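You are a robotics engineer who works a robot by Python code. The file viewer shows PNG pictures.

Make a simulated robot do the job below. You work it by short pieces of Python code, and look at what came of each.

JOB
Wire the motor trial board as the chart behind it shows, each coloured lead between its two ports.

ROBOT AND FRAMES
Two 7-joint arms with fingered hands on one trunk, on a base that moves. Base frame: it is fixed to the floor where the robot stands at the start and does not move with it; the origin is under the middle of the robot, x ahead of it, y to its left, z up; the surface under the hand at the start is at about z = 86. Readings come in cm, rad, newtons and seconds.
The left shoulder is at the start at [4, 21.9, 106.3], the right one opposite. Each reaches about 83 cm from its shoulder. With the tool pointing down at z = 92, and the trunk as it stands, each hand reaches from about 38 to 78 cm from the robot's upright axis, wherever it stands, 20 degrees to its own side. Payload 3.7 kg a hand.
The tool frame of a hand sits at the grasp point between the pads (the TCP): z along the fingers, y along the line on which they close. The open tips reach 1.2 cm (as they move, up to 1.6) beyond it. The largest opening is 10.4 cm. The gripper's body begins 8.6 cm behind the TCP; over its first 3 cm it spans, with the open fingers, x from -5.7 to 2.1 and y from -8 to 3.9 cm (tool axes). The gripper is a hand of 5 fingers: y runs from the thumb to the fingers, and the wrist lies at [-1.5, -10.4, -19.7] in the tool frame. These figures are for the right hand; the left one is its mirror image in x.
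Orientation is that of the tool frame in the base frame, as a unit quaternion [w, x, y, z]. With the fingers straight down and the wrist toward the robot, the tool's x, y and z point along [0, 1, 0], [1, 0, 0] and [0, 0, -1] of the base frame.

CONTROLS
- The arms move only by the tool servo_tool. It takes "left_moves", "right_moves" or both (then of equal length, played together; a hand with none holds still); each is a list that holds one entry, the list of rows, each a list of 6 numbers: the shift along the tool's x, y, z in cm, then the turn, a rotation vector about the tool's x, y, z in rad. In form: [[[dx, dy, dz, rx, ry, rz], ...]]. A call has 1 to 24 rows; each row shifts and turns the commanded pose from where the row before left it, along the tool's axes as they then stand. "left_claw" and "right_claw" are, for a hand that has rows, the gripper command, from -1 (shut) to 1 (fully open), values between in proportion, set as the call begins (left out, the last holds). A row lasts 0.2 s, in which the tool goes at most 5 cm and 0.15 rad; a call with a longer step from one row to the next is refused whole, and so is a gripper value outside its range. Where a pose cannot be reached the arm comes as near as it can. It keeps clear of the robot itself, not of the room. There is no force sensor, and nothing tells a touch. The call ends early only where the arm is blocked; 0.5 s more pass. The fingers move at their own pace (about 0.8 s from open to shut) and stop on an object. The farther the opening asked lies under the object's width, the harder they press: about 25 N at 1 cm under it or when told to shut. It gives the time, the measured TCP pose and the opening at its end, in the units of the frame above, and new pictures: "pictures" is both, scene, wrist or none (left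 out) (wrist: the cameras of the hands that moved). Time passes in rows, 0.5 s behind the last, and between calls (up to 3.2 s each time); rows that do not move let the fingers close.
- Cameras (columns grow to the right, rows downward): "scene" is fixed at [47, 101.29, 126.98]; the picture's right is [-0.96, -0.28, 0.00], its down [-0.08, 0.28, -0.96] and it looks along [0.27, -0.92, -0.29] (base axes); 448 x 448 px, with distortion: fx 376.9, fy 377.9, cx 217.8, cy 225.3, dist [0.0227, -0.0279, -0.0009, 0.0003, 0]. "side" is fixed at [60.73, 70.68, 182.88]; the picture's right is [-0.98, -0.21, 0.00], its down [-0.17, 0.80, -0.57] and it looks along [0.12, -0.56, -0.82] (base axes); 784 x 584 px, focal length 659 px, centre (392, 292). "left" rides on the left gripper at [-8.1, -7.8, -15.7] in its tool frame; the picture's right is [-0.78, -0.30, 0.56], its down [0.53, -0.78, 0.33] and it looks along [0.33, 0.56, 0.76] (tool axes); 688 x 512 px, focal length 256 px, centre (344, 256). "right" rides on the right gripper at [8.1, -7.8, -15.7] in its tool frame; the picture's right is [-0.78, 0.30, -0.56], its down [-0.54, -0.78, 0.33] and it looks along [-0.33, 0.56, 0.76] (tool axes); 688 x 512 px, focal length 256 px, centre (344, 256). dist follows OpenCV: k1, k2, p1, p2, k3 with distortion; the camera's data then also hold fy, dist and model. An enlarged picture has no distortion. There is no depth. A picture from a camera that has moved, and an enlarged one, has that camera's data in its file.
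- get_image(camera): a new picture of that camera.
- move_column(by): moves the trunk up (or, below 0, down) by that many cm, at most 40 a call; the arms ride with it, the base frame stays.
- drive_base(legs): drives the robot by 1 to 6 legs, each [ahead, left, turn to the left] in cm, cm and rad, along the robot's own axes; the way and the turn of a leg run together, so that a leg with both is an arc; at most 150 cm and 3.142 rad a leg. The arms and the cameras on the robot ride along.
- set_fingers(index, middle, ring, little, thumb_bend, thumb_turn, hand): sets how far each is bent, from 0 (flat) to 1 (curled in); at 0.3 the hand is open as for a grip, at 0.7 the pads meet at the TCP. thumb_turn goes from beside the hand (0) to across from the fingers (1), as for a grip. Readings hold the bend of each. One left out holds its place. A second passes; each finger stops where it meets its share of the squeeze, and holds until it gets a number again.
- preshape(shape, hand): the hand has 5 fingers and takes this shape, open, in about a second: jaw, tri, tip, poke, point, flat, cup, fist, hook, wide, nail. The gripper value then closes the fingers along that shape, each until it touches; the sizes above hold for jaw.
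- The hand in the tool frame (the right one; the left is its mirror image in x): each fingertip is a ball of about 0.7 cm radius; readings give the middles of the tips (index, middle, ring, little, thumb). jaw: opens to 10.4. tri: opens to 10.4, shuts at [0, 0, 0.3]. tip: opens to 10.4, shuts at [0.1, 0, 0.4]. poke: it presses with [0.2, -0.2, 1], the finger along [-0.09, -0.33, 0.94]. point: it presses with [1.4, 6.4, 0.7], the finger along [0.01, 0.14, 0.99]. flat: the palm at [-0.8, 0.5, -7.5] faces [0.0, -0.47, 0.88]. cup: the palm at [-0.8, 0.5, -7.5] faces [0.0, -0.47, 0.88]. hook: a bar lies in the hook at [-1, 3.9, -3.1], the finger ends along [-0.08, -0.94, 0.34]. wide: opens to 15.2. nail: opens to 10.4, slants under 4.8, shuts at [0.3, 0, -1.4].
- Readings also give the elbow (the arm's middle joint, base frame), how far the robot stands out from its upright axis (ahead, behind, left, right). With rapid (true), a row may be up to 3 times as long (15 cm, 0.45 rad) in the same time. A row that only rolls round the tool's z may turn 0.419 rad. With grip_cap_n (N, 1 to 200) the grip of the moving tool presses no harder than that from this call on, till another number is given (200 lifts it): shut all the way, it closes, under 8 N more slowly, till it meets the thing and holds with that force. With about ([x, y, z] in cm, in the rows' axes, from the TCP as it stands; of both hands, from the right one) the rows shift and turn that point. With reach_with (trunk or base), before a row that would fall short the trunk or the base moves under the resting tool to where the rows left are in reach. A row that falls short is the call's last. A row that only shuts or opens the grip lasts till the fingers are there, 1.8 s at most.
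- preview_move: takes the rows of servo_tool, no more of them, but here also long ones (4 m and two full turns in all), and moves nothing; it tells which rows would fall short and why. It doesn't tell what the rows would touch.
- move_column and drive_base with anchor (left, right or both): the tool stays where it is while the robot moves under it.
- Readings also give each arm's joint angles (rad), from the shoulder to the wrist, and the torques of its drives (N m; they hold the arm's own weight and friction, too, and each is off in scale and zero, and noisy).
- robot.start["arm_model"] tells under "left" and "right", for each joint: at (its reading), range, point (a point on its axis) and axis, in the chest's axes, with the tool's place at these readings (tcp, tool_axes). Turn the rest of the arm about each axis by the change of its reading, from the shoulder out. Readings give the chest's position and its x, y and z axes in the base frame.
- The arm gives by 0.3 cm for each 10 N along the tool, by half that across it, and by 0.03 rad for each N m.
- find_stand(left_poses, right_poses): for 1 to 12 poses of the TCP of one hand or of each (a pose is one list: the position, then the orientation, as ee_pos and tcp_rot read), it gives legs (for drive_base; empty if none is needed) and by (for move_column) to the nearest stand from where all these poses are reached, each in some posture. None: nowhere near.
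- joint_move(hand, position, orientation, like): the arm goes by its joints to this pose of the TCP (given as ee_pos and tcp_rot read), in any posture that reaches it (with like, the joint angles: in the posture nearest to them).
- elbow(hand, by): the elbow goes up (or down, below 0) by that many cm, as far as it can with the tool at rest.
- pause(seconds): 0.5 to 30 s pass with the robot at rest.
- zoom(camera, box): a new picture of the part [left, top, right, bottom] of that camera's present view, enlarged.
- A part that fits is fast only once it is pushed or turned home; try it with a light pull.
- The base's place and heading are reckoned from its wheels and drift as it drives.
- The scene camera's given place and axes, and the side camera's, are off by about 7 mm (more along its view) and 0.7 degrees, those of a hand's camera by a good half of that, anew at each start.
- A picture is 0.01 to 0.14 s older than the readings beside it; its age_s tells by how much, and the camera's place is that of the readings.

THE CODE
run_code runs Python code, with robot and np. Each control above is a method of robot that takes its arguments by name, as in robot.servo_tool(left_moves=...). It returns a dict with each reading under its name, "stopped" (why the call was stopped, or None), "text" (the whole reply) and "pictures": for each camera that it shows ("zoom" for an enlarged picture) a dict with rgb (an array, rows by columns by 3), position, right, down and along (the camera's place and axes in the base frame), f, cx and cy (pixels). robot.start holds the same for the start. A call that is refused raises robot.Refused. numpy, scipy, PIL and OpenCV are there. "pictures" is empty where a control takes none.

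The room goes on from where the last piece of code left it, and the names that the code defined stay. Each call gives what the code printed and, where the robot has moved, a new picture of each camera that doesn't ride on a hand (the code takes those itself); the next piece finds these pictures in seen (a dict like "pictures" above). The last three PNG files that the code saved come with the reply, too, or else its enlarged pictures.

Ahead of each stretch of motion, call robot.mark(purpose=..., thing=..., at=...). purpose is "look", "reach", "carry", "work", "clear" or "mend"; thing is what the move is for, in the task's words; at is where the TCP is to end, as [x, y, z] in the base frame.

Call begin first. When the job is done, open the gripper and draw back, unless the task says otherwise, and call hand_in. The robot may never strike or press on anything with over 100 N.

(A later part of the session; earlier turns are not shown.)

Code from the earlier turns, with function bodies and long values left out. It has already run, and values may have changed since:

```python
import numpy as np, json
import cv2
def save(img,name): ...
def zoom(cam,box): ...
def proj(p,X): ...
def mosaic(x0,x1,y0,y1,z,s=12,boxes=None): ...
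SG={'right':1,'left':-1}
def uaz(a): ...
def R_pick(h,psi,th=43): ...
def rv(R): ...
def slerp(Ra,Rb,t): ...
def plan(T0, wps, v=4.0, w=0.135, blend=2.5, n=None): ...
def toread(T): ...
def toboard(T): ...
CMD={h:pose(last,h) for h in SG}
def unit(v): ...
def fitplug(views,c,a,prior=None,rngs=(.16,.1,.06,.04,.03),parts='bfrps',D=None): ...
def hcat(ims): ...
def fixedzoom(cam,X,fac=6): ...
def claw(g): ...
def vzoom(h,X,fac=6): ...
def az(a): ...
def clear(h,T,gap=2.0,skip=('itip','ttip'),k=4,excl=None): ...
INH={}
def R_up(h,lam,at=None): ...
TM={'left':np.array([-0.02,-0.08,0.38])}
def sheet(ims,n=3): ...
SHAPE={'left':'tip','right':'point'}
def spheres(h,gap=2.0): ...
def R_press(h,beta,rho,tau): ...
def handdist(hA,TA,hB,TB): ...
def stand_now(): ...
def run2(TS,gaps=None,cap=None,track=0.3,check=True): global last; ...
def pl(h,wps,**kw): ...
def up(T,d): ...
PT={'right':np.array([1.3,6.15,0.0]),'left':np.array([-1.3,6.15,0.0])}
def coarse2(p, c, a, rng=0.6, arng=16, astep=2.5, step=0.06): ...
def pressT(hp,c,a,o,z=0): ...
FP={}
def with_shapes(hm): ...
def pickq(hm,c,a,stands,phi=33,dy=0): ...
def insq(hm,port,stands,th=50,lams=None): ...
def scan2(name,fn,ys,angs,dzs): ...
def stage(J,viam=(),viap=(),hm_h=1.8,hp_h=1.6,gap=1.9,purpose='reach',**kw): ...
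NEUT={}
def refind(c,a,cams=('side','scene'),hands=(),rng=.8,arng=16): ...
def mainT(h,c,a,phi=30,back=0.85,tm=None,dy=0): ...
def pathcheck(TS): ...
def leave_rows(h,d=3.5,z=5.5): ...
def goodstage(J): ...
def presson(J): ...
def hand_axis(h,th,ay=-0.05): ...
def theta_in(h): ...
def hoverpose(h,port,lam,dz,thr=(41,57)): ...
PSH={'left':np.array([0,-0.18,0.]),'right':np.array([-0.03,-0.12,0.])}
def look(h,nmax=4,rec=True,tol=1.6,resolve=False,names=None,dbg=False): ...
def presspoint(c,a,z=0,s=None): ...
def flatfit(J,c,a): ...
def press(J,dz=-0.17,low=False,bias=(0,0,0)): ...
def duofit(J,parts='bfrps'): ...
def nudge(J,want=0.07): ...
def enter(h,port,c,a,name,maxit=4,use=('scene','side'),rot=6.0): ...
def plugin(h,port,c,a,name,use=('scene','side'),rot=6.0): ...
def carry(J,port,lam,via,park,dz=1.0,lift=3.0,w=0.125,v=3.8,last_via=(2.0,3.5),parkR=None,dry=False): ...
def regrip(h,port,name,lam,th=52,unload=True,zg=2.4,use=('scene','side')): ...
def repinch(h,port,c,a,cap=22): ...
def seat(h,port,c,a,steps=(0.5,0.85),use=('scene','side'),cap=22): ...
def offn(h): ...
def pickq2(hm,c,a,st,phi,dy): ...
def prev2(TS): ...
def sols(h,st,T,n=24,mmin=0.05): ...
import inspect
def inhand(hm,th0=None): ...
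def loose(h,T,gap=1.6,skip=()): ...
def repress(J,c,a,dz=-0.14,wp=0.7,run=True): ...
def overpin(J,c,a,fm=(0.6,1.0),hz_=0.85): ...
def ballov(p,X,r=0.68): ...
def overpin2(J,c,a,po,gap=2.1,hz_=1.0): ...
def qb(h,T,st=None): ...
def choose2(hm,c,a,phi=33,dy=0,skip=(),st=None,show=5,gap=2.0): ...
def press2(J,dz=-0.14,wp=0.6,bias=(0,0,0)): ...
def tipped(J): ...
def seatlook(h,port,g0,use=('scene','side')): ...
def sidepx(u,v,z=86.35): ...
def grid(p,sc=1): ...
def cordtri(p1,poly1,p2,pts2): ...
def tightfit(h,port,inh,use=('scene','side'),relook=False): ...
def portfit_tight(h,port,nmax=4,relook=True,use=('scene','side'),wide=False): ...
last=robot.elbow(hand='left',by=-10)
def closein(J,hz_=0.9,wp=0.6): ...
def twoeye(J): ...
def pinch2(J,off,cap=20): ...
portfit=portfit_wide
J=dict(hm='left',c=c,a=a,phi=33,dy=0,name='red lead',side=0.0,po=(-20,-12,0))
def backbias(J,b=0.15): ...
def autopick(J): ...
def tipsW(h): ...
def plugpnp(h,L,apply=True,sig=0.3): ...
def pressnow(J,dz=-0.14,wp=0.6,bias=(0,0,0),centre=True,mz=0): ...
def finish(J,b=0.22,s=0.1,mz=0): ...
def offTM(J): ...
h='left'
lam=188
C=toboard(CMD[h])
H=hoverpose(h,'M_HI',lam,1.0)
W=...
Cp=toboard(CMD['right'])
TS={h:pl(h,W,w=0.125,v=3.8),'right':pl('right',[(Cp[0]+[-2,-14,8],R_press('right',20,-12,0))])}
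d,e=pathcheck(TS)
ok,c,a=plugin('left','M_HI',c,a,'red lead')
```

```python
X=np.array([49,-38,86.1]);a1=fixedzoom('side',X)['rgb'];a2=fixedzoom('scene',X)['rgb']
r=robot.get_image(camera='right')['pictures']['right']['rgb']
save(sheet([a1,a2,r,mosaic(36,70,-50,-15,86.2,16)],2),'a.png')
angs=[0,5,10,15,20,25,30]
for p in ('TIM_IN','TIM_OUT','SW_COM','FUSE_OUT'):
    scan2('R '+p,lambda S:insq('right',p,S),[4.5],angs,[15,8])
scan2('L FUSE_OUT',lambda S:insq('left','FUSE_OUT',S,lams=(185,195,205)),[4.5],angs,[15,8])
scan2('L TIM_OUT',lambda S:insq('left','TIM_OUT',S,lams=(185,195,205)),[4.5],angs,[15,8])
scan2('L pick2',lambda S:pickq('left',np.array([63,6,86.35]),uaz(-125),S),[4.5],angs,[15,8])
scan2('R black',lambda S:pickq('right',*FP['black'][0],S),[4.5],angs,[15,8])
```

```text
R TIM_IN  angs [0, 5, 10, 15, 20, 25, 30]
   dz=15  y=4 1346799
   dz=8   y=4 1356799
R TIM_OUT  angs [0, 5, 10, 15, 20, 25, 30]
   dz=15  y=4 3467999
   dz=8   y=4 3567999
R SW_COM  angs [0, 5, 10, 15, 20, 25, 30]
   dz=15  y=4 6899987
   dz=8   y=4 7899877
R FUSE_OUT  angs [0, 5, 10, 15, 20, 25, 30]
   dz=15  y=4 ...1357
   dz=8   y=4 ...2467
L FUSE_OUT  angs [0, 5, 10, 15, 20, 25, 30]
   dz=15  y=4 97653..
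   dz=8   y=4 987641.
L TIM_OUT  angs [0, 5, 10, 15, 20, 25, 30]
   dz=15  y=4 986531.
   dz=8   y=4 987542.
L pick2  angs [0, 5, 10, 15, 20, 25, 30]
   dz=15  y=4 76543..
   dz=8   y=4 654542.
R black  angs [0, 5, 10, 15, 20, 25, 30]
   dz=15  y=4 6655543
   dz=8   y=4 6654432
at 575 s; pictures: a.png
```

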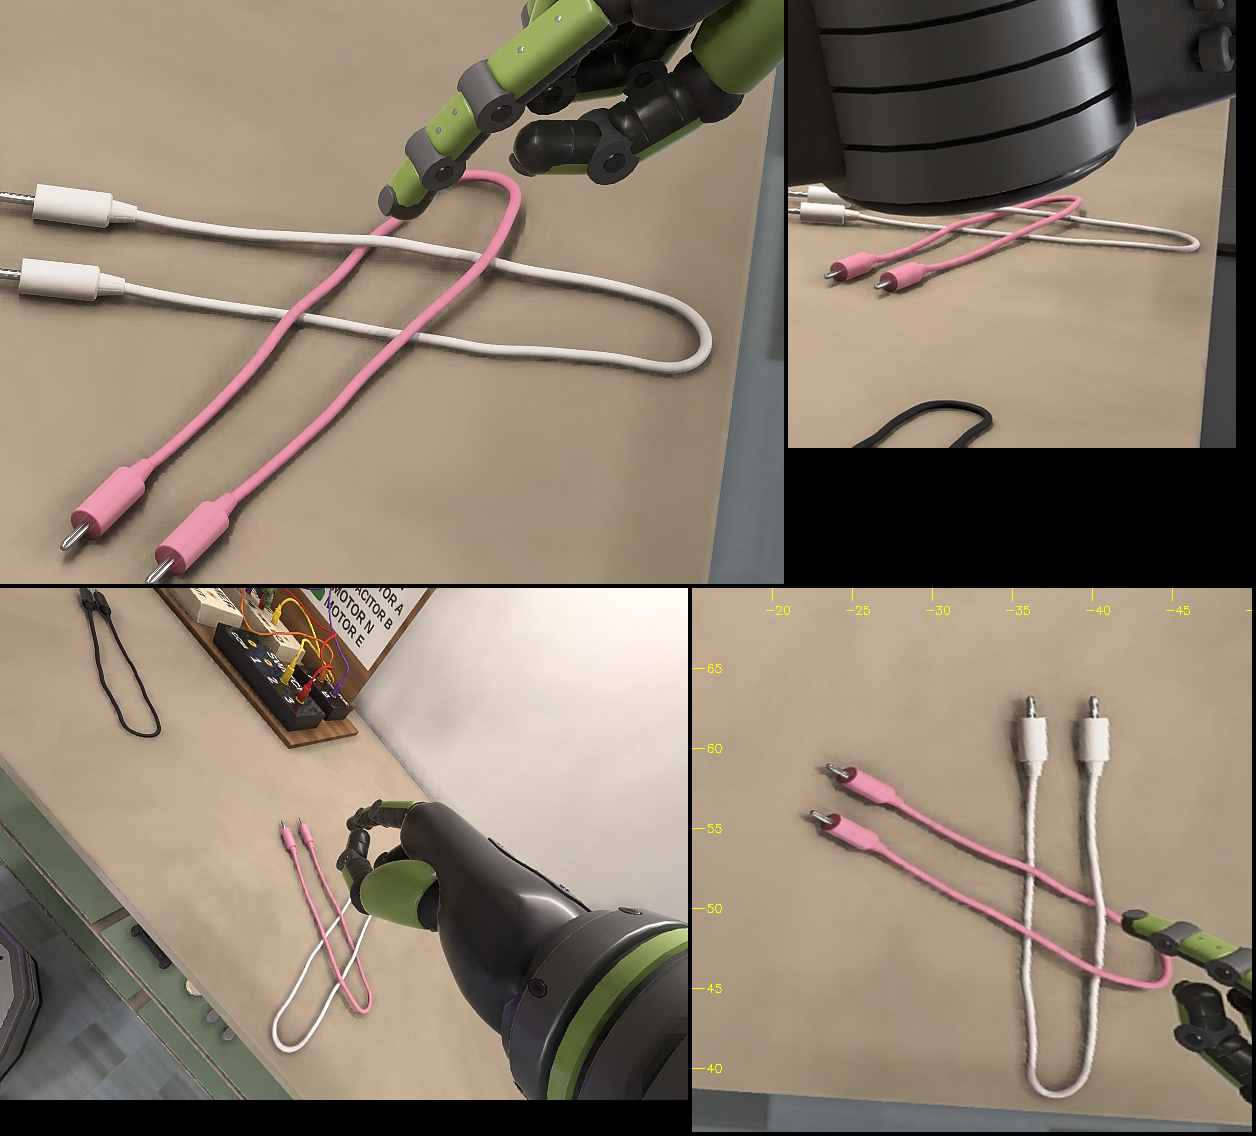

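```python
c,a=FP['pink'][1];print(c,az(a))
for dy in (0,-8):
    po=choose2('right',c,a,dy=dy,skip=(('pink',1),),gap=1.8)
st=stand_now()
Tm=mainT('right',c,a,33);sols('right',st,toread(Tm),n=12,mmin=0.15);print(last['right_joint angles'])
for p in ((50,-46,134),(52,-40,134)):
    print(p,[(th,psi,round(qb('right',(np.array(p,float),R_pick('right',psi,th))),2)) for th in (0,20,40,60) for psi in (62,90,120)])
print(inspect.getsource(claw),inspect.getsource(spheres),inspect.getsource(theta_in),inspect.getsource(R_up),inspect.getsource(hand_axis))
```

```text
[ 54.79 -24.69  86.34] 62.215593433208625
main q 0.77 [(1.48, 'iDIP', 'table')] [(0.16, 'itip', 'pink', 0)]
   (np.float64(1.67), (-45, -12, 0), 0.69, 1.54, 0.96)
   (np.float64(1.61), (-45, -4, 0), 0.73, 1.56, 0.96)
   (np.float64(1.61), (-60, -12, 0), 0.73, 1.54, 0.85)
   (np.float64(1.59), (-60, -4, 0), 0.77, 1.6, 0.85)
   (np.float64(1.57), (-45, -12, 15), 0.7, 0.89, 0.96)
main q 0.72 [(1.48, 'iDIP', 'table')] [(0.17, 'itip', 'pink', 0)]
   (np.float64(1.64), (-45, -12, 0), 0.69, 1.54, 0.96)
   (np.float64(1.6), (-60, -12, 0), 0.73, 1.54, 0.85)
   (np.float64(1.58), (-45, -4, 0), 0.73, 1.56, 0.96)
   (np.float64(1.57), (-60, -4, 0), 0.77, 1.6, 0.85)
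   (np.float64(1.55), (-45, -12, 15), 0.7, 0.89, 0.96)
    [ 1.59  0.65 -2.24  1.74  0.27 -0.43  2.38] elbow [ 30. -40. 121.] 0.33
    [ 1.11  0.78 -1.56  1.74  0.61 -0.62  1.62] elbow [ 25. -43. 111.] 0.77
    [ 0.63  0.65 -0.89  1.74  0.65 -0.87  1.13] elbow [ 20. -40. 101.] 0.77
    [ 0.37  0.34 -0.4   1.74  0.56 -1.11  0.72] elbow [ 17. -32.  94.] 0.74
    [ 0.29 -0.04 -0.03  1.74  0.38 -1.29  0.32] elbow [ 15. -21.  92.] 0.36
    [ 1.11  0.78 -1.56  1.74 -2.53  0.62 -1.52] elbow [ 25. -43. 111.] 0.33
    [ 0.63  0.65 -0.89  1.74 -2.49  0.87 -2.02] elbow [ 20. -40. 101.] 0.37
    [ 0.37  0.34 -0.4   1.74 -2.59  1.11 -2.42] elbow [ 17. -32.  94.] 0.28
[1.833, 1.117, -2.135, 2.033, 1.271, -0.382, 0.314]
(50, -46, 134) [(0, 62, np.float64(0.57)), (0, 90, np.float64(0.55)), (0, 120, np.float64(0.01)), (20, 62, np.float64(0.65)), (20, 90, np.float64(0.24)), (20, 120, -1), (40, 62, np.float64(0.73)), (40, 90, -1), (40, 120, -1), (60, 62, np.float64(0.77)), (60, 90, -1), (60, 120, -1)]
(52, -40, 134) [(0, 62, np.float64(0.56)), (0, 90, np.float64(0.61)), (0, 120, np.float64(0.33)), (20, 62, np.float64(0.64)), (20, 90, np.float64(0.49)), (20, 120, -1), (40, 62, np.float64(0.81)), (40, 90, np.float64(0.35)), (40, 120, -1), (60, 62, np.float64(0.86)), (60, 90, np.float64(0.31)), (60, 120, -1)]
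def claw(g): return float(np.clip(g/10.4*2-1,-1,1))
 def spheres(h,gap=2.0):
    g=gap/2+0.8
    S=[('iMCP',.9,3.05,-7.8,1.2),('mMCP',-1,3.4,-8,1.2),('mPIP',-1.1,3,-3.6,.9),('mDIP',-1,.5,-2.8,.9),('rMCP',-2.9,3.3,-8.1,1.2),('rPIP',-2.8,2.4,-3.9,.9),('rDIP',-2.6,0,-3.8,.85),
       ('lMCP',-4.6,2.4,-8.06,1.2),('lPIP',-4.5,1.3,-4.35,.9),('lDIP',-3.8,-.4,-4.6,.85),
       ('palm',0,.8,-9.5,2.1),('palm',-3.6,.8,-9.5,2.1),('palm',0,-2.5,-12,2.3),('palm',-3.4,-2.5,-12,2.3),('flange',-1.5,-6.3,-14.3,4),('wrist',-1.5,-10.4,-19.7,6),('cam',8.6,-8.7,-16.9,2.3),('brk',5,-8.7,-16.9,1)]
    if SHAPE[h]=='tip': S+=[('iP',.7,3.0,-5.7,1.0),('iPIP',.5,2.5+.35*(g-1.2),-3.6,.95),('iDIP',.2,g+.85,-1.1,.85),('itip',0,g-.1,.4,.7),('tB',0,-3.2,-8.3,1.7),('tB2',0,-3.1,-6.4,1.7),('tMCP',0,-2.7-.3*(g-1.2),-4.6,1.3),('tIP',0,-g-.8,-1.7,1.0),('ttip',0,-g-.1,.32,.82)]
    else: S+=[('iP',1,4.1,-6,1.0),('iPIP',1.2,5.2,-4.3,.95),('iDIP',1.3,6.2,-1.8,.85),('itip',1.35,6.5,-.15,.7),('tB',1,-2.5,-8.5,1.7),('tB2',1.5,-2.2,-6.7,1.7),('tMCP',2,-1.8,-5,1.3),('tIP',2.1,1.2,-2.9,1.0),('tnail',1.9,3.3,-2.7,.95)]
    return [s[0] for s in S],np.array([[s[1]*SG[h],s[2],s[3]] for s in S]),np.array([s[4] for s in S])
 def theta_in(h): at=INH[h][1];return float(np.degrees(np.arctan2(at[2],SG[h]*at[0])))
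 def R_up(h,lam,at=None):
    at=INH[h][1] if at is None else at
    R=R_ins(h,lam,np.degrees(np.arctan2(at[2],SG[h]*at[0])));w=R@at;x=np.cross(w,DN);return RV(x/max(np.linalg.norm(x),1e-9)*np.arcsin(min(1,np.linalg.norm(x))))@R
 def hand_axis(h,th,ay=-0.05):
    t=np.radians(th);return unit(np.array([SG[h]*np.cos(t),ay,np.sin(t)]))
at 575 s; pictures: none, as the robot has not moved
```

```python
J=dict(hm='right',c=c,a=a,phi=33,dy=0,name='pink lead',side=-0.05,po=(-42,-12,0))
Tm=mainT('right',c,a,33);Tp=pressT('left',c,a,J['po']);print(Tm[0],Tp[0])
N=NEUT['left'];W2=[(np.array([74,10,102.]),slerp(N[1],Tp[1],0.4)),up(Tp,[2,5,11])]
W=leave_rows('left')+W2
TS={'left':[toread(N)]+plan(toread(N),[toread(w) for w in W],v=4,blend=1.2)};TS['right']=[CMD['right']]*6+pl('right',[up(Tm,[-1.5,-4,10])],n=len(TS['left'])-6)
d,e=pathcheck(TS);t=prev2(TS);print(len(TS['left']),t[:100])
if t.startswith('every') and d[0]>2:
    robot.mark(purpose='reach',thing='pink lead',at=Tm[0].tolist())
    if run2(TS,gaps={'left':1.7},cap=20,check=False):
        last=robot.preshape(shape='point',hand='left');print(last['stopped'],last['left_fingertips'])
        last=robot.preshape(shape='tip',hand='right');print(last['stopped'],last['right_fingertips'],last['left_fingertips'][0])
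        with_shapes('right');print(SHAPE)
```

```text
[ 54.48 -25.46  87.08] [ 52.29 -17.57  85.48]
  hands apart min [13.  13.5] at [15 15] room {'left': ((0.03, 'itip', 'plug M_HI'), 0), 'right': ((11.6, 'lPIP', 'table'), 15)}
16 every row is in reach
left fingertips at the last pose, as now bent (base frame): [[55.2, -12.6, 96.
left t 579.2 at [ 54.73 -11.76  96.65] err [ 0.26 -0.01  0.02] [ 0.14 -0.09 -0.19] gap 1.96 q [ 1.38  0.6  -1.63  2.09  0.51 -1.25  1.36] chest z 121.48
right t 579.2 at [ 53.33 -28.61  97.36] err [0.06 0.04 0.12] [0.08 0.26 0.06] gap 0.01 q [ 1.53  0.93 -1.8   1.88  0.94 -0.61  1.55] chest z 121.48
None [[-1.42, 6.58, -0.16], [1.03, -0.71, -5.37], [2.51, -0.99, -5.7], [3.73, -1.0, -6.14], [-1.81, 3.46, -2.79]]
None [[0.08, 5.88, 0.15], [-0.95, -0.41, -4.77], [-2.49, -0.64, -5.58], [-3.64, -0.91, -6.43], [0.11, -5.55, 0.3]] [-1.43, 6.2, 0.01]
{'left': 'point', 'right': 'tip'}
at 582 s; pictures: scene, side
```

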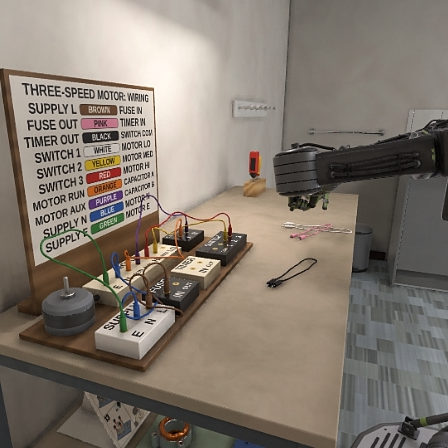

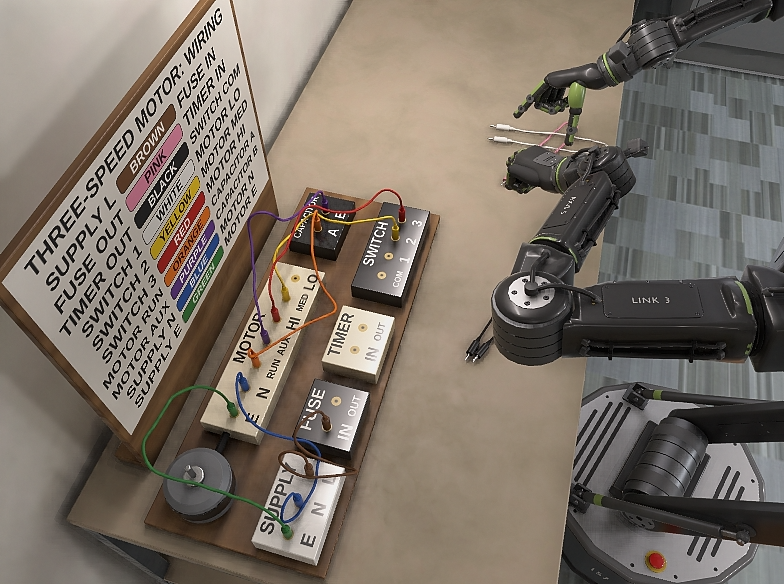

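```python
import inspect
s=robot.get_image(camera='side')['pictures']['side']
z1=robot.zoom(camera='side',box=[250,40,560,300])['pictures']['zoom']
save(s['rgb'],'a.png');save(z1['rgb'],'b.png')
print(TM,INH,PSH)
```

```text
{'left': array([-0.02, -0.08,  0.34]), 'right': array([ 0.02, -0.08,  0.38])} {'left': (array([-0.1 ,  0.18,  0.61]), array([-0.61, -0.21,  0.77]))} {'left': array([0.15, 0.01, 0.01]), 'right': array([ 0.11,  0.23, -0.04])}
at 582 s; pictures: a.png, b.png
```

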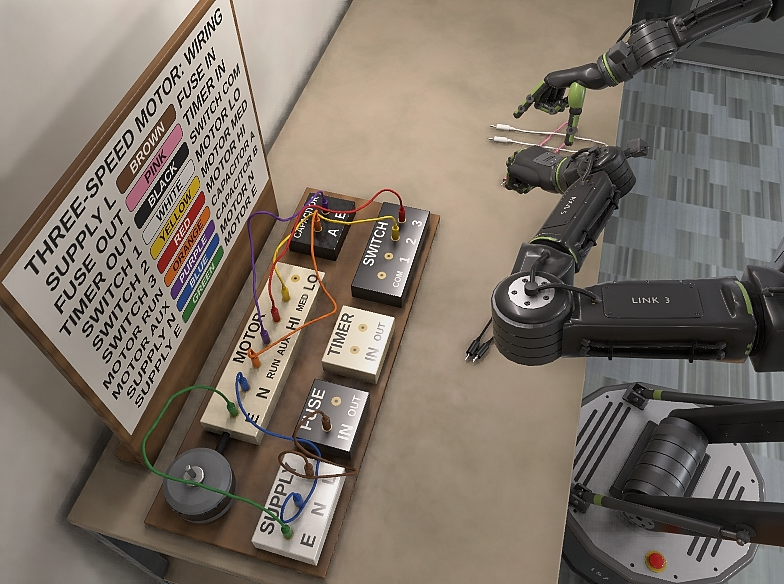

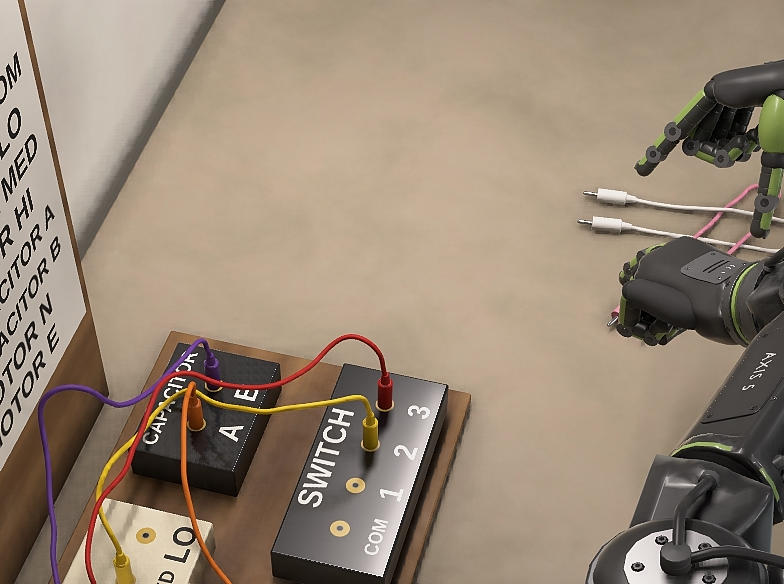

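```python
print(SG)
PT['left']=np.array([-1.41,6.21,0.0])
INH['right']=(np.array([0.05,0.05,0.6]),unit(np.array([0.62,-0.12,0.77])))
c,a,im=refind(J['c'],J['a'],cams=(),hands=('right','left'),rng=.6,arng=10)
save(im,'a.png')
Tm=mainT('right',J['c'],J['a'],J['phi'],dy=J['dy']);Tp=pressT('left',J['c'],J['a'],J['po'])
print(Tm[0],Tp[0]);print('cur',toboard(CMD['right'])[0],toboard(CMD['left'])[0], np.degrees(np.linalg.norm(rv(Tm[1].T@toboard(CMD['right'])[1]))),np.degrees(np.linalg.norm(rv(Tp[1].T@toboard(CMD['left'])[1]))))
print(clear('right',Tm,1.8,k=3),loose('right',Tm,1.8,skip=(('pink',1),)),loose('left',Tp,skip=(('pink',1),)),handdist('right',Tm,'left',Tp))
print(qb('right',Tm),qb('left',Tp))
save(hcat([robot.get_image(camera=k)['pictures'][k]['rgb'] for k in ('left','right')]),'b.png')
```

```text
{'right': 1, 'left': -1}
look right 3 -> 3 shift [-0.06  0.19 -0.05] [ 0.08 -0.1  -0.2 ] rms 0.76
look left 0 -> 0 shift [0.15 0.01 0.01] [0. 0. 0.] rms 0.00
plug [ 54.76 -24.71  86.57] 61.6 -0.02 [0.7  0.43]
[ 54.48 -25.46  87.08] [ 52.34 -17.46  85.5 ]
cur [ 53.   -29.45  97.12] [ 54.37 -12.57  96.48] 0.08314926857246899 0.07620786870103821
[(1.48, 'iDIP', 'table'), (1.6, 'lPIP', 'table'), (1.73, 'tIP', 'table')] [(0.16, 'itip', 'pink', 0), (5.79, 'rPIP', 'white', 0)] [(1.61, 'itip', 'pink', 0), (12.42, 'itip', 'white', 0)] (np.float64(7.0203075667506845), np.float64(1.9750323805316665))
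0.777386524274946 0.6804780393634744
at 582 s; pictures: a.png, b.png
```

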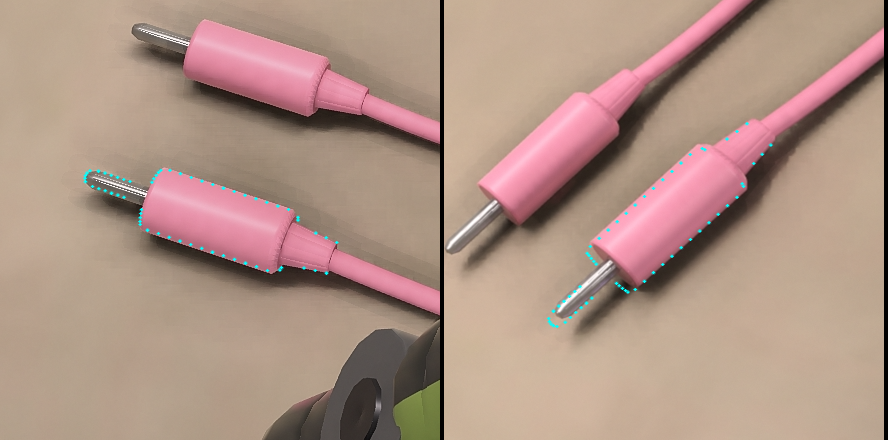

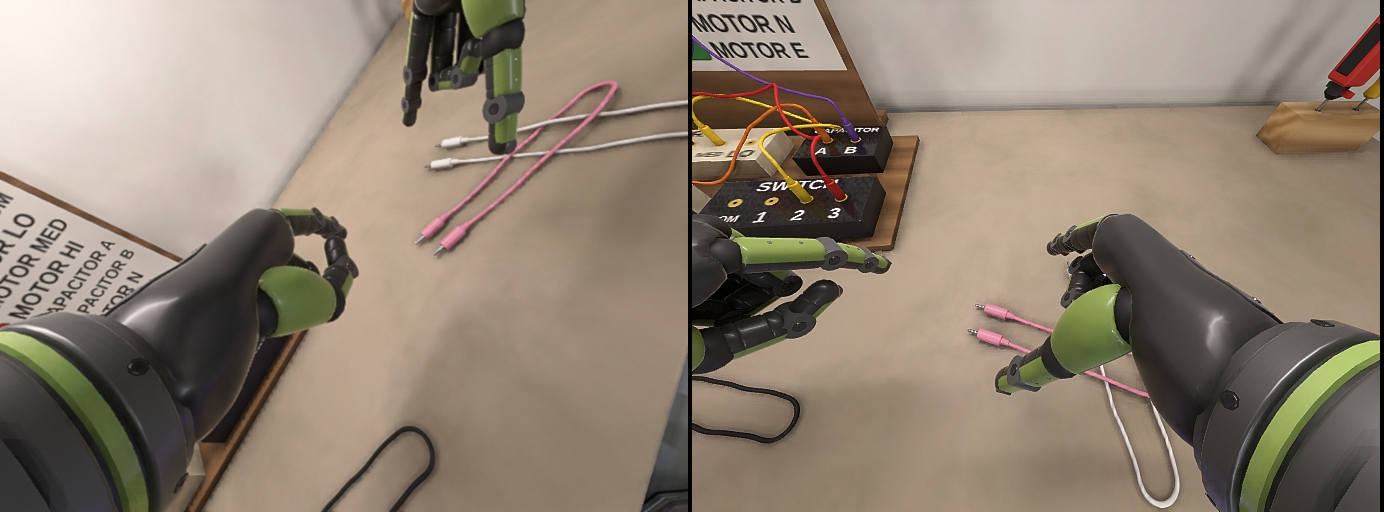

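```python
ok=stage(J,gap=1.8);print(ok, ok and goodstage(J))
print(last['right_fingertips'],last['left_fingertips'])
```

```text
right t 583.2 at [ 54.74 -24.67  88.99] err [-0.01 -0.02 -0.05] [0.08 0.26 0.06] gap 1.98 q [ 1.29  0.79 -1.74  1.78  0.61 -0.6   1.76] chest z 121.16
left t 583.2 at [ 52.68 -16.63  87.14] err [ 0.12  0.03 -0.11] [ 0.14 -0.11 -0.3 ] gap 9.58 q [ 1.21  0.4  -1.73  1.87  0.28 -1.2   1.48] chest z 121.16
look left 0 -> 0 shift [0.15 0.01 0.01] [0. 0. 0.] rms 0.00
look right 2 -> 2 shift [-0.05  0.28 -0.04] [ 0.03 -0.05 -0.19] rms 0.58
right [ 54.9  -24.58  86.34] 61.7 [0.66]
left [ 54.98 -24.85  86.34] 62.9 [0.64]
True True
[[0.01, 1.61, 0.42], [-0.89, -0.34, -4.66], [-2.49, -0.64, -5.58], [-3.69, -0.75, -6.17], [-0.01, -1.93, 0.37]] [[-1.43, 6.2, 0.01], [1.03, -0.66, -5.78], [2.55, -1.0, -6.31], [3.67, -0.99, -6.69], [-1.82, 3.04, -2.66]]
at 583 s; pictures: scene, side, a.png
```

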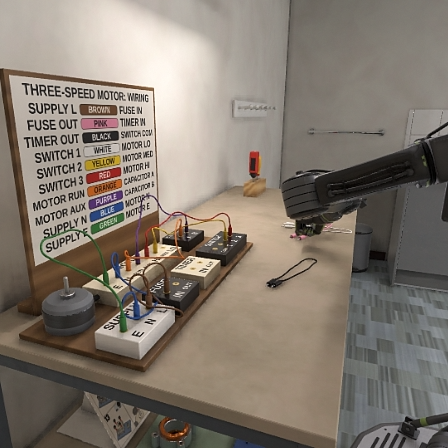

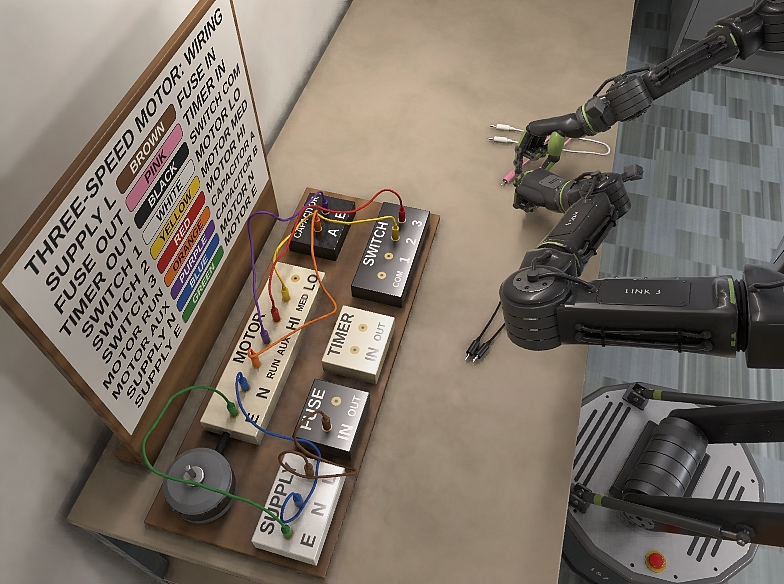

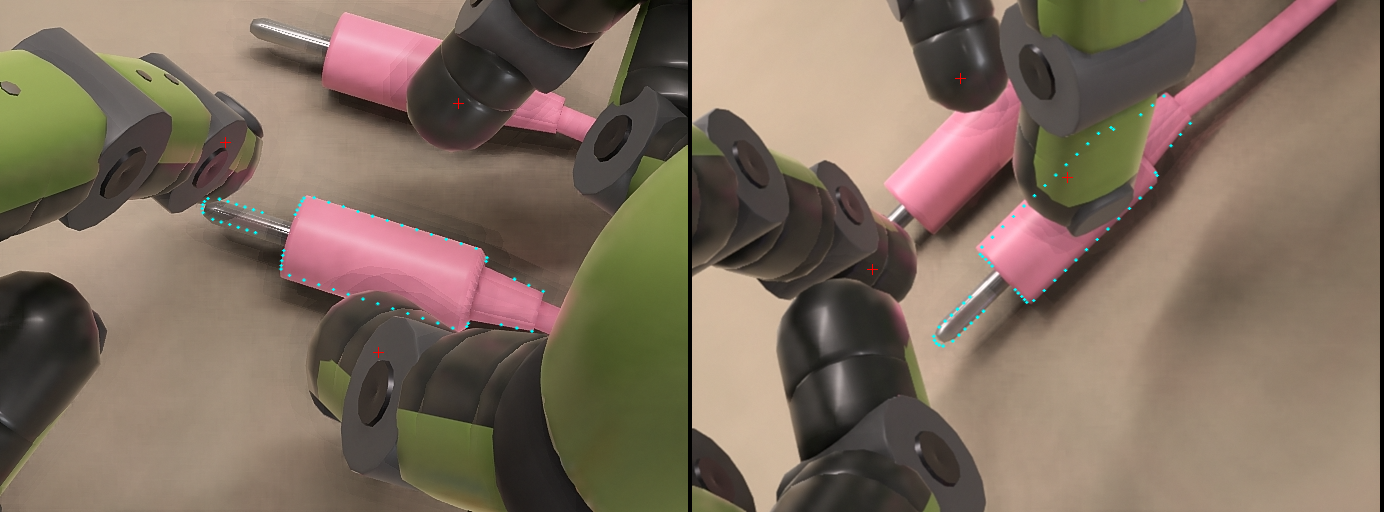

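```python
ok=closein(J,wp=0.7);print(ok)
print(last['right_fingertips'],last['left_fingertips']);print(tipsW('left')[0],tipsW('right')[0],tipsW('right')[4])
```

```text
right t 584.3 at [ 54.82 -24.82  87.41] err [ 0.04 -0.02  0.1 ] [ 0.14 -0.01  0.01] gap 1.72 q [ 1.25  0.77 -1.73  1.75  0.57 -0.58  1.77] chest z 121.16
left t 584.3 at [ 52.43 -16.69  86.77] err [ 0.02 -0.02 -0.04] [ 0.14 -0.17 -0.09] gap 9.58 q [ 1.2   0.4  -1.73  1.87  0.27 -1.2   1.48] chest z 121.16
look left 0 -> 0 shift [0.15 0.01 0.01] [0. 0. 0.] rms 0.00
look right 2 -> 2 shift [-0.04  0.28 -0.03] [ 0.07 -0.13 -0.14] rms 0.56
right [ 54.88 -24.65  86.34] 61.3 [0.57]
left [ 55.18 -25.01  86.34] 64.6 [0.57]
press point - tip [array([-0.  ,  0.09, -1.07]), array([ 0.18, -0.21, -1.07])]
False
[[0.11, 1.53, 0.44], [-0.89, -0.34, -4.66], [-2.49, -0.64, -5.58], [-3.69, -0.75, -6.17], [-0.02, -1.74, 0.24]] [[-1.43, 6.2, 0.01], [1.03, -0.66, -5.78], [2.55, -1.0, -6.31], [3.67, -0.99, -6.69], [-1.82, 3.04, -2.66]]
[ 56.03 -22.63  87.86] [ 56.12 -25.86  86.99] [ 53.14 -24.5   87.09]
at 584 s; pictures: scene, side, a.png
```

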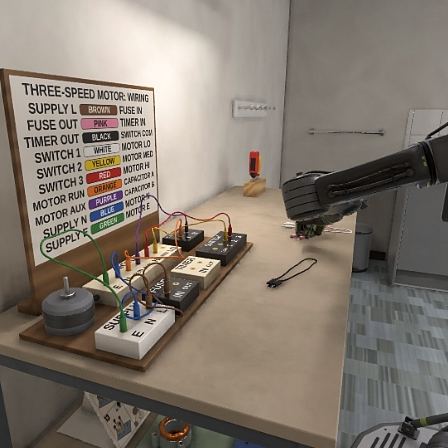

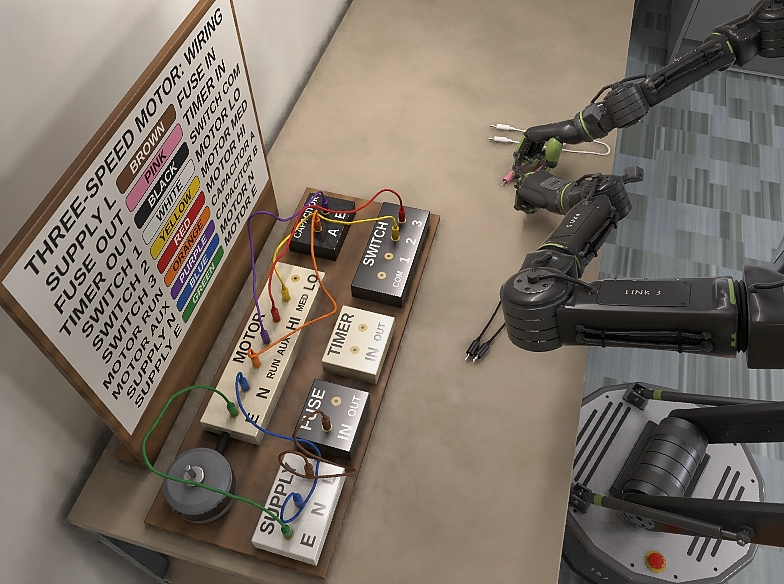

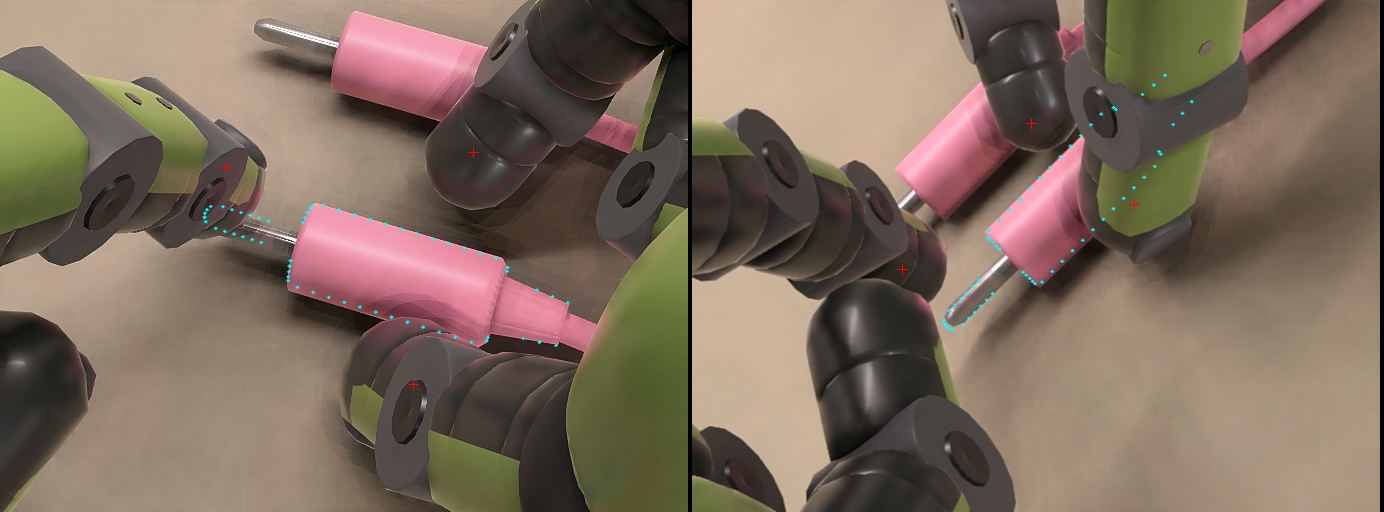

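```python
def circ(z,Ps,r=0.68,sc=2,crop=None):
    im=cv2.resize(np.ascontiguousarray(z['rgb']),None,fx=sc,fy=sc,interpolation=cv2.INTER_CUBIC)
    for P in Ps:
        d=unit(P-z['position']);e1=unit(np.cross(d,[0,0,1.]));e2=np.cross(d,e1)
        for t in np.linspace(0,2*np.pi,40):
            u=proj(z,P+r*(np.cos(t)*e1+np.sin(t)*e2));cv2.circle(im,tuple(int(x) for x in (u+.5)*sc),1,(255,0,0),-1)
    return im
cm,am,_=J['fit']['right'];Ps=[tipsW('left')[0],tipsW('right')[0],tipsW('right')[4]]
zm=vzoom('right',cm+am*.7,6);zp=vzoom('left',cm+am*.7,6)
save(circ(zm,Ps),'a.png');save(circ(zp,Ps),'b.png');print(zm['position'],zp['position'])
```

```text
[ 47.09 -23.12 105.18] [ 39.   -16.31 100.52]
at 584 s; pictures: a.png, b.png
```

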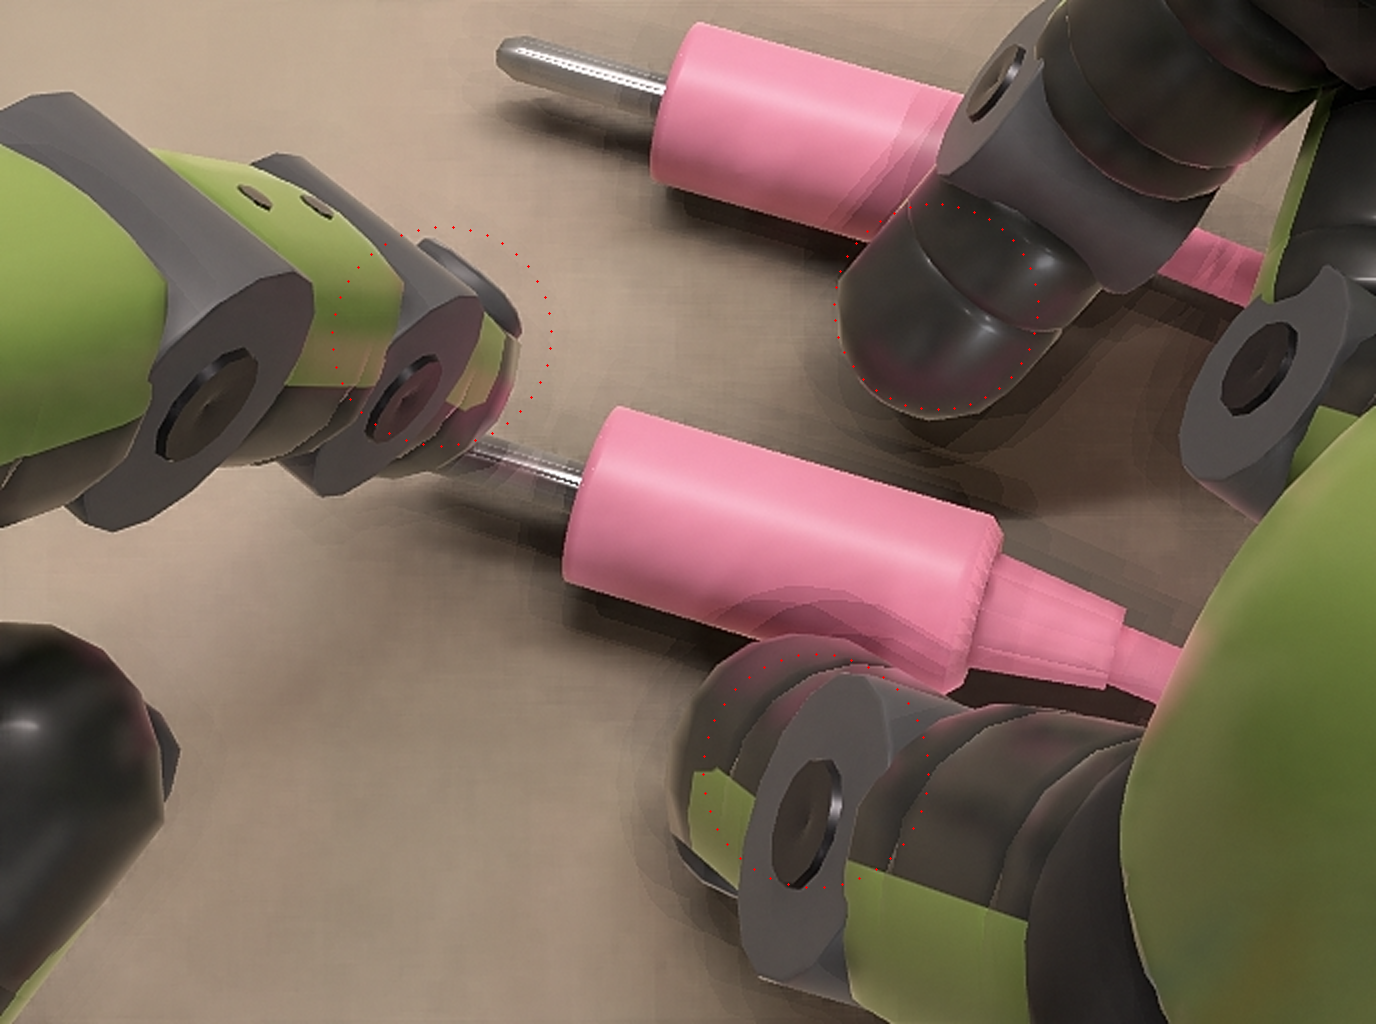

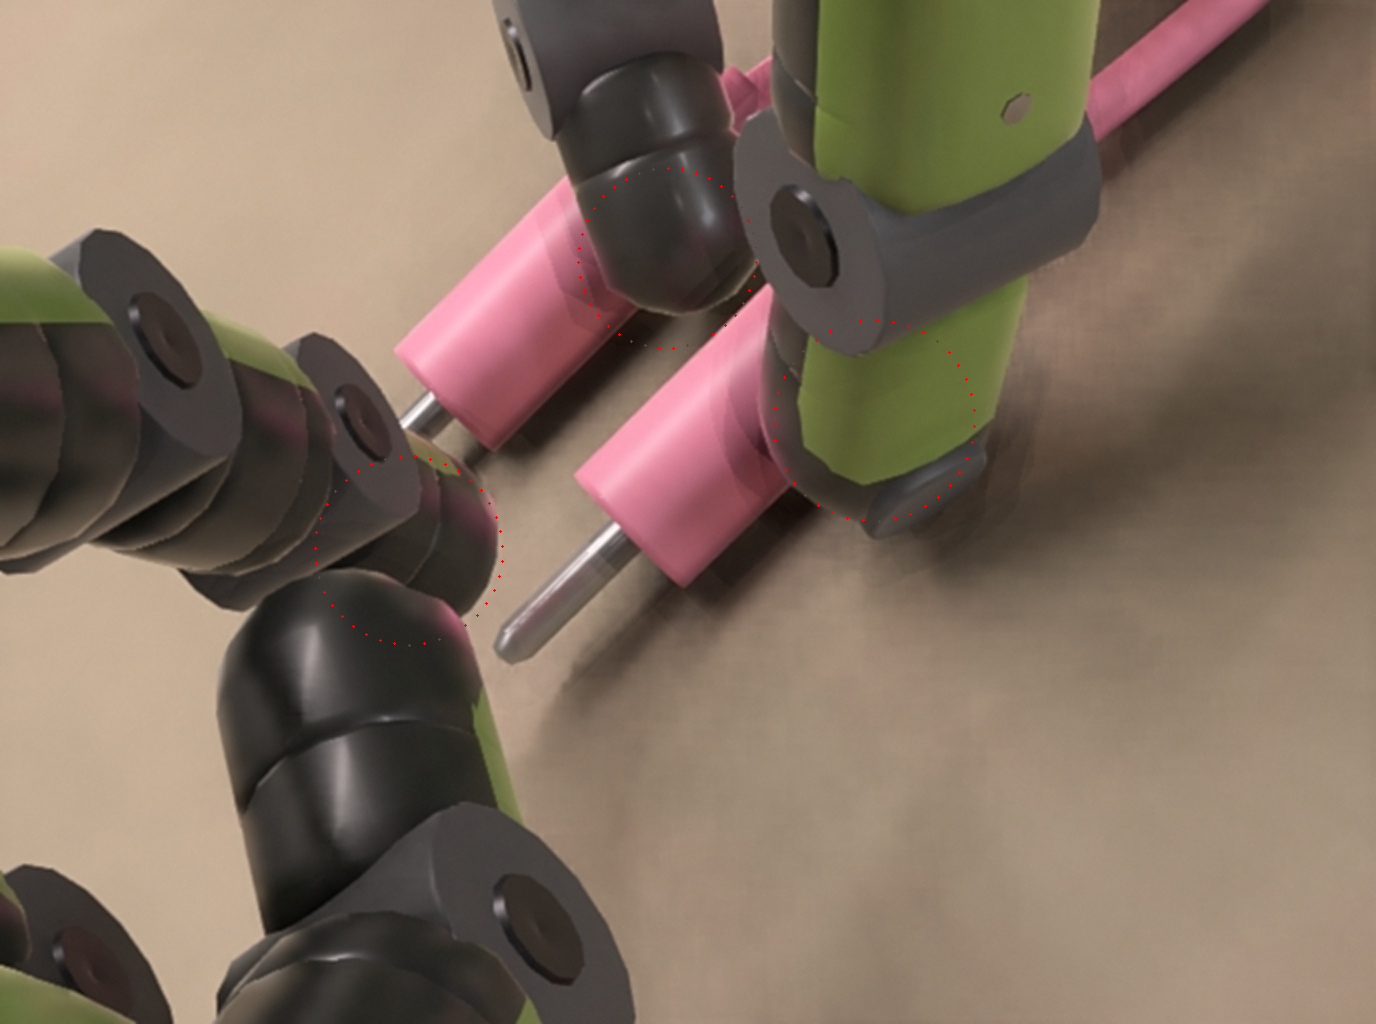

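```python
from scipy.optimize import least_squares
def own(z,c,a,rng=.6):
    cc,aa=coarse2(z,c,a,rng,10);o,d=z['position'],unit(cc-z['position']);cc=o+d*(c[2]-o[2])/d[2];aa=unit(aa-d*(aa[2]-a[2])/d[2])
    return fitplug([z],cc,aa,prior=lambda x,y:[(x[2]-c[2])/0.01,(y[2]-a[2])/0.01],rngs=(.12,.06,.04,.03))
c0,a0=FP['pink'][0];f0m=own(zm,c0,a0);f0p=own(zp,c0+[.2,-.3,0],a0);print(f0m,f0p)
def ray(z,u,v): return unit(z['along']+z['right']*(u-z['cx'])/z['f']+z['down']*(v-z['cy'])/z['f'])
obs=dict(Lm=ray(zm,410/2,362/2),Lp=ray(zp,405/2,543/2),Im=ray(zm,940/2,316/2),Ip=ray(zp,678/2,227/2),Tm=ray(zm,805/2,766/2),Tp=ray(zp,875/2,410/2))
om,op=zm['position'],zp['position']
for k in 'LIT':
    print(k)
def perp(d,v): return v-(v@d)*d
cp,ap,_=J['fit']['left']
def res(x):
    s,L,I,T=x[:3],x[3:6],x[6:9],x[9:12];r=[]
    for k,P in zip('LIT',(L,I,T)): r+=[perp(obs[k+'m'],P-om)/0.05,perp(obs[k+'p'],P-op-s)/0.05]
    r+=[(L-Ps[0]-s)/0.06,(I-Ps[1])/0.1,(T-Ps[2])/0.1,s/0.4]
    # nose faces of both plugs (their middles) as landmarks
    for (c1,a1),(c2,a2) in (((cm,am),(cp,ap)),(f0m[:2],f0p[:2])):
        n1=c1+1.6*a1;n2=c2+1.6*a2;r.append(perp(unit(n2-op),n1-op-s)/0.04)
    return np.concatenate(r)
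so=least_squares(res,np.r_[0,0,0,Ps[0],Ps[1],Ps[2]]);print(so.x.reshape(4,3),np.round(so.fun,1))
print('press point',presspoint(cm,am,0))
```

```text
(array([ 57.71, -25.63,  86.34]), array([ 0.47,  0.88, -0.01]), array([0.44])) (array([ 58.1 , -26.01,  86.34]), array([0.45, 0.89, 0.  ]), array([0.48]))
L
I
T
[[ -0.07   0.23  -0.16]
 [ 55.96 -22.42  87.73]
 [ 56.07 -25.88  86.9 ]
 [ 53.18 -24.43  86.93]] [ 0.3 -0.1  0.1 -0.2  0.3 -0.5 -0.2  0.1 -0.1  0.4  0.   0.5 -0.7  0.5 -0.3  0.5 -0.9  1.  -0.  -0.3  0.4 -0.5 -0.2 -0.8  0.4  0.7 -1.6 -0.2  0.6 -0.4  0.3  0.4  0.2 -0.8  0.3 -1.4]
press point [ 56.03 -22.54  86.79]
at 584 s; pictures: none, as the robot has not moved
```

```python
PSH['left']=PSH['left']+so.x[:3]
look('left',2,rec=False);flatfit(J,cm,am);e=[presspoint(*J['fit'][k][:2])-tipsW('left')[0] for k in ('right','left')];print(e,tipsW('left')[0])
if np.linalg.norm(e[0]-e[1])<0.25: ok=finish(J,b=0.04,s=0.05);print(J['off'],J['along'])
```

```text
look left 0 -> 0 shift [ 0.09  0.24 -0.14] [0. 0. 0.] rms 0.00
Traceback (most recent call last):
  File "code278", line 2, in <module>
    look('left',2,rec=False);flatfit(J,cm,am);e=[presspoint(*J['fit'][k][:2])-tipsW('left')[0] for k in ('right','left')];print(e,tipsW('left')[0])
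                             ~~~~~~~^^^^^^^^^
  File "code148", line 8, in flatfit
    out[h_]=fitplug([z],cc,aa,prior=lambda x,y:[(x[2]-c[2])/0.01,(y[2]-a[2])/0.01],rngs=(.12,.06,.04,.03));print(h_,out[h_][0],'%.1f'%az(out[h_][1]),out[h_][2])
            ~~~~~~~^^^^^^^^^^^^^^^^^^^^^^^^^^^^^^^^^^^^^^^^^^^^^^^^^^^^^^^^^^^^^^^^^^^^^^^^^^^^^^^^^^^^^^^
  File "code21", line 55, in fitplug
    e1,e2=perp(a)
          ~~~~^^^
TypeError: perp() missing 1 required positional argument: 'v'
at 584 s; pictures: 3028_zoom.png, 3029_zoom.png, 3030_zoom.png
```

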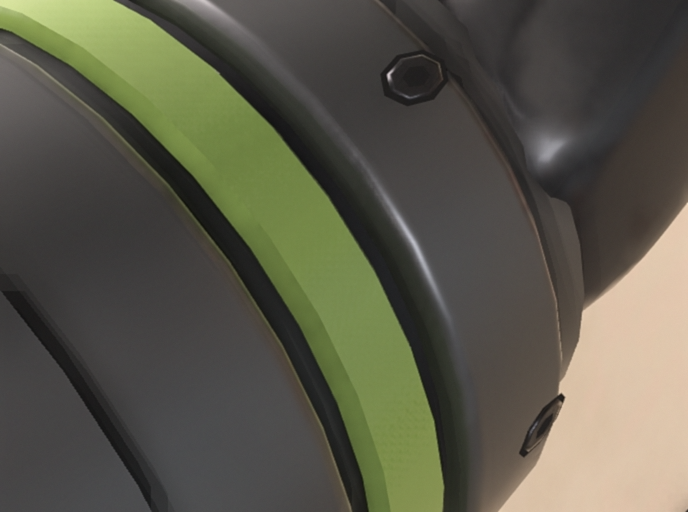

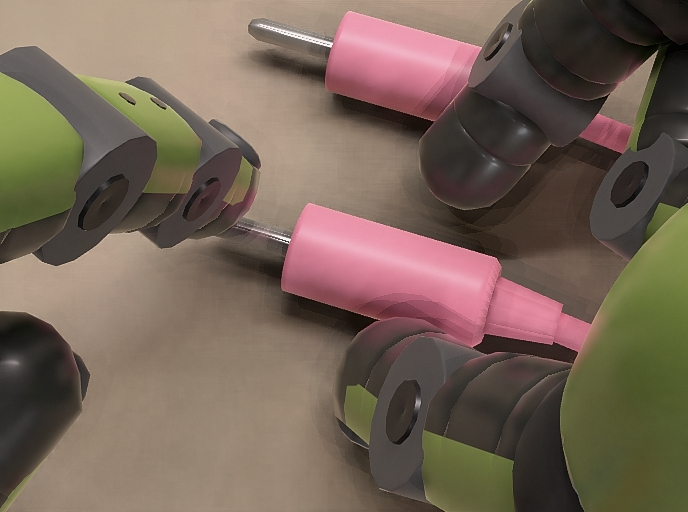

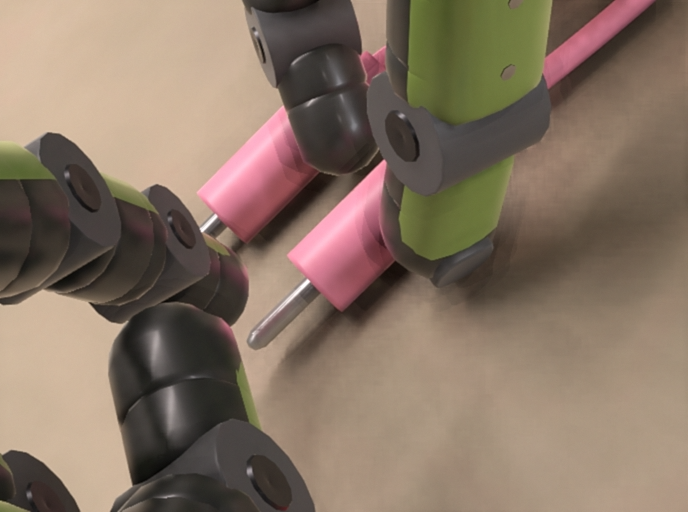

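```python
import linecache,re
SRC={k:''.join(v[2]) for k,v in linecache.cache.items() if k.startswith('code') and len(v)>2}
print(len(SRC))
for nm in('perp','ray','res','own','circ','obs','om','op','so','Ps'):
    hits=[k for k,s in SRC.items() if re.search(r'^def '+nm+r'\(',s,re.M)];print(nm,hits)
for k,s in SRC.items():
    for nm in('perp','ray'):
        m=re.search(r'^def '+nm+r'\(.*(\n[ \t].*)*',s,re.M)
        if m: print(k,m.group(0))
```

```text
280
perp ['code21', 'code277']
ray ['code3', 'code277']
res ['code277']
own ['code277']
circ ['code276']
obs []
om []
op []
so []
Ps []
code3 def ray(p,u,v):
    fy=p.get('fy',p['f'])
    x=(u-p['cx'])/p['f'];y=(v-p['cy'])/fy
    if 'dist' in p:
        K=np.array([[p['f'],0,p['cx']],[0,fy,p['cy']],[0,0,1]])
        x,y=cv2.undistortPoints(np.array([[[u,v]]],float),K,np.array(p['dist']))[0,0]
    d=np.array(p['along'])+x*np.array(p['right'])+y*np.array(p['down'])
    return np.array(p['position'],float),d/np.linalg.norm(d)
code21 def perp(a):
    e=unit(np.cross(a,[0,0,1.]) if abs(a[2])<.9 else np.cross(a,[1.,0,0]));return e,np.cross(a,e)
code277 def perp(d,v): return v-(v@d)*d
code277 def ray(z,u,v): return unit(z['along']+z['right']*(u-z['cx'])/z['f']+z['down']*(v-z['cy'])/z['f'])
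at 584 s; pictures: none, as the robot has not moved
```

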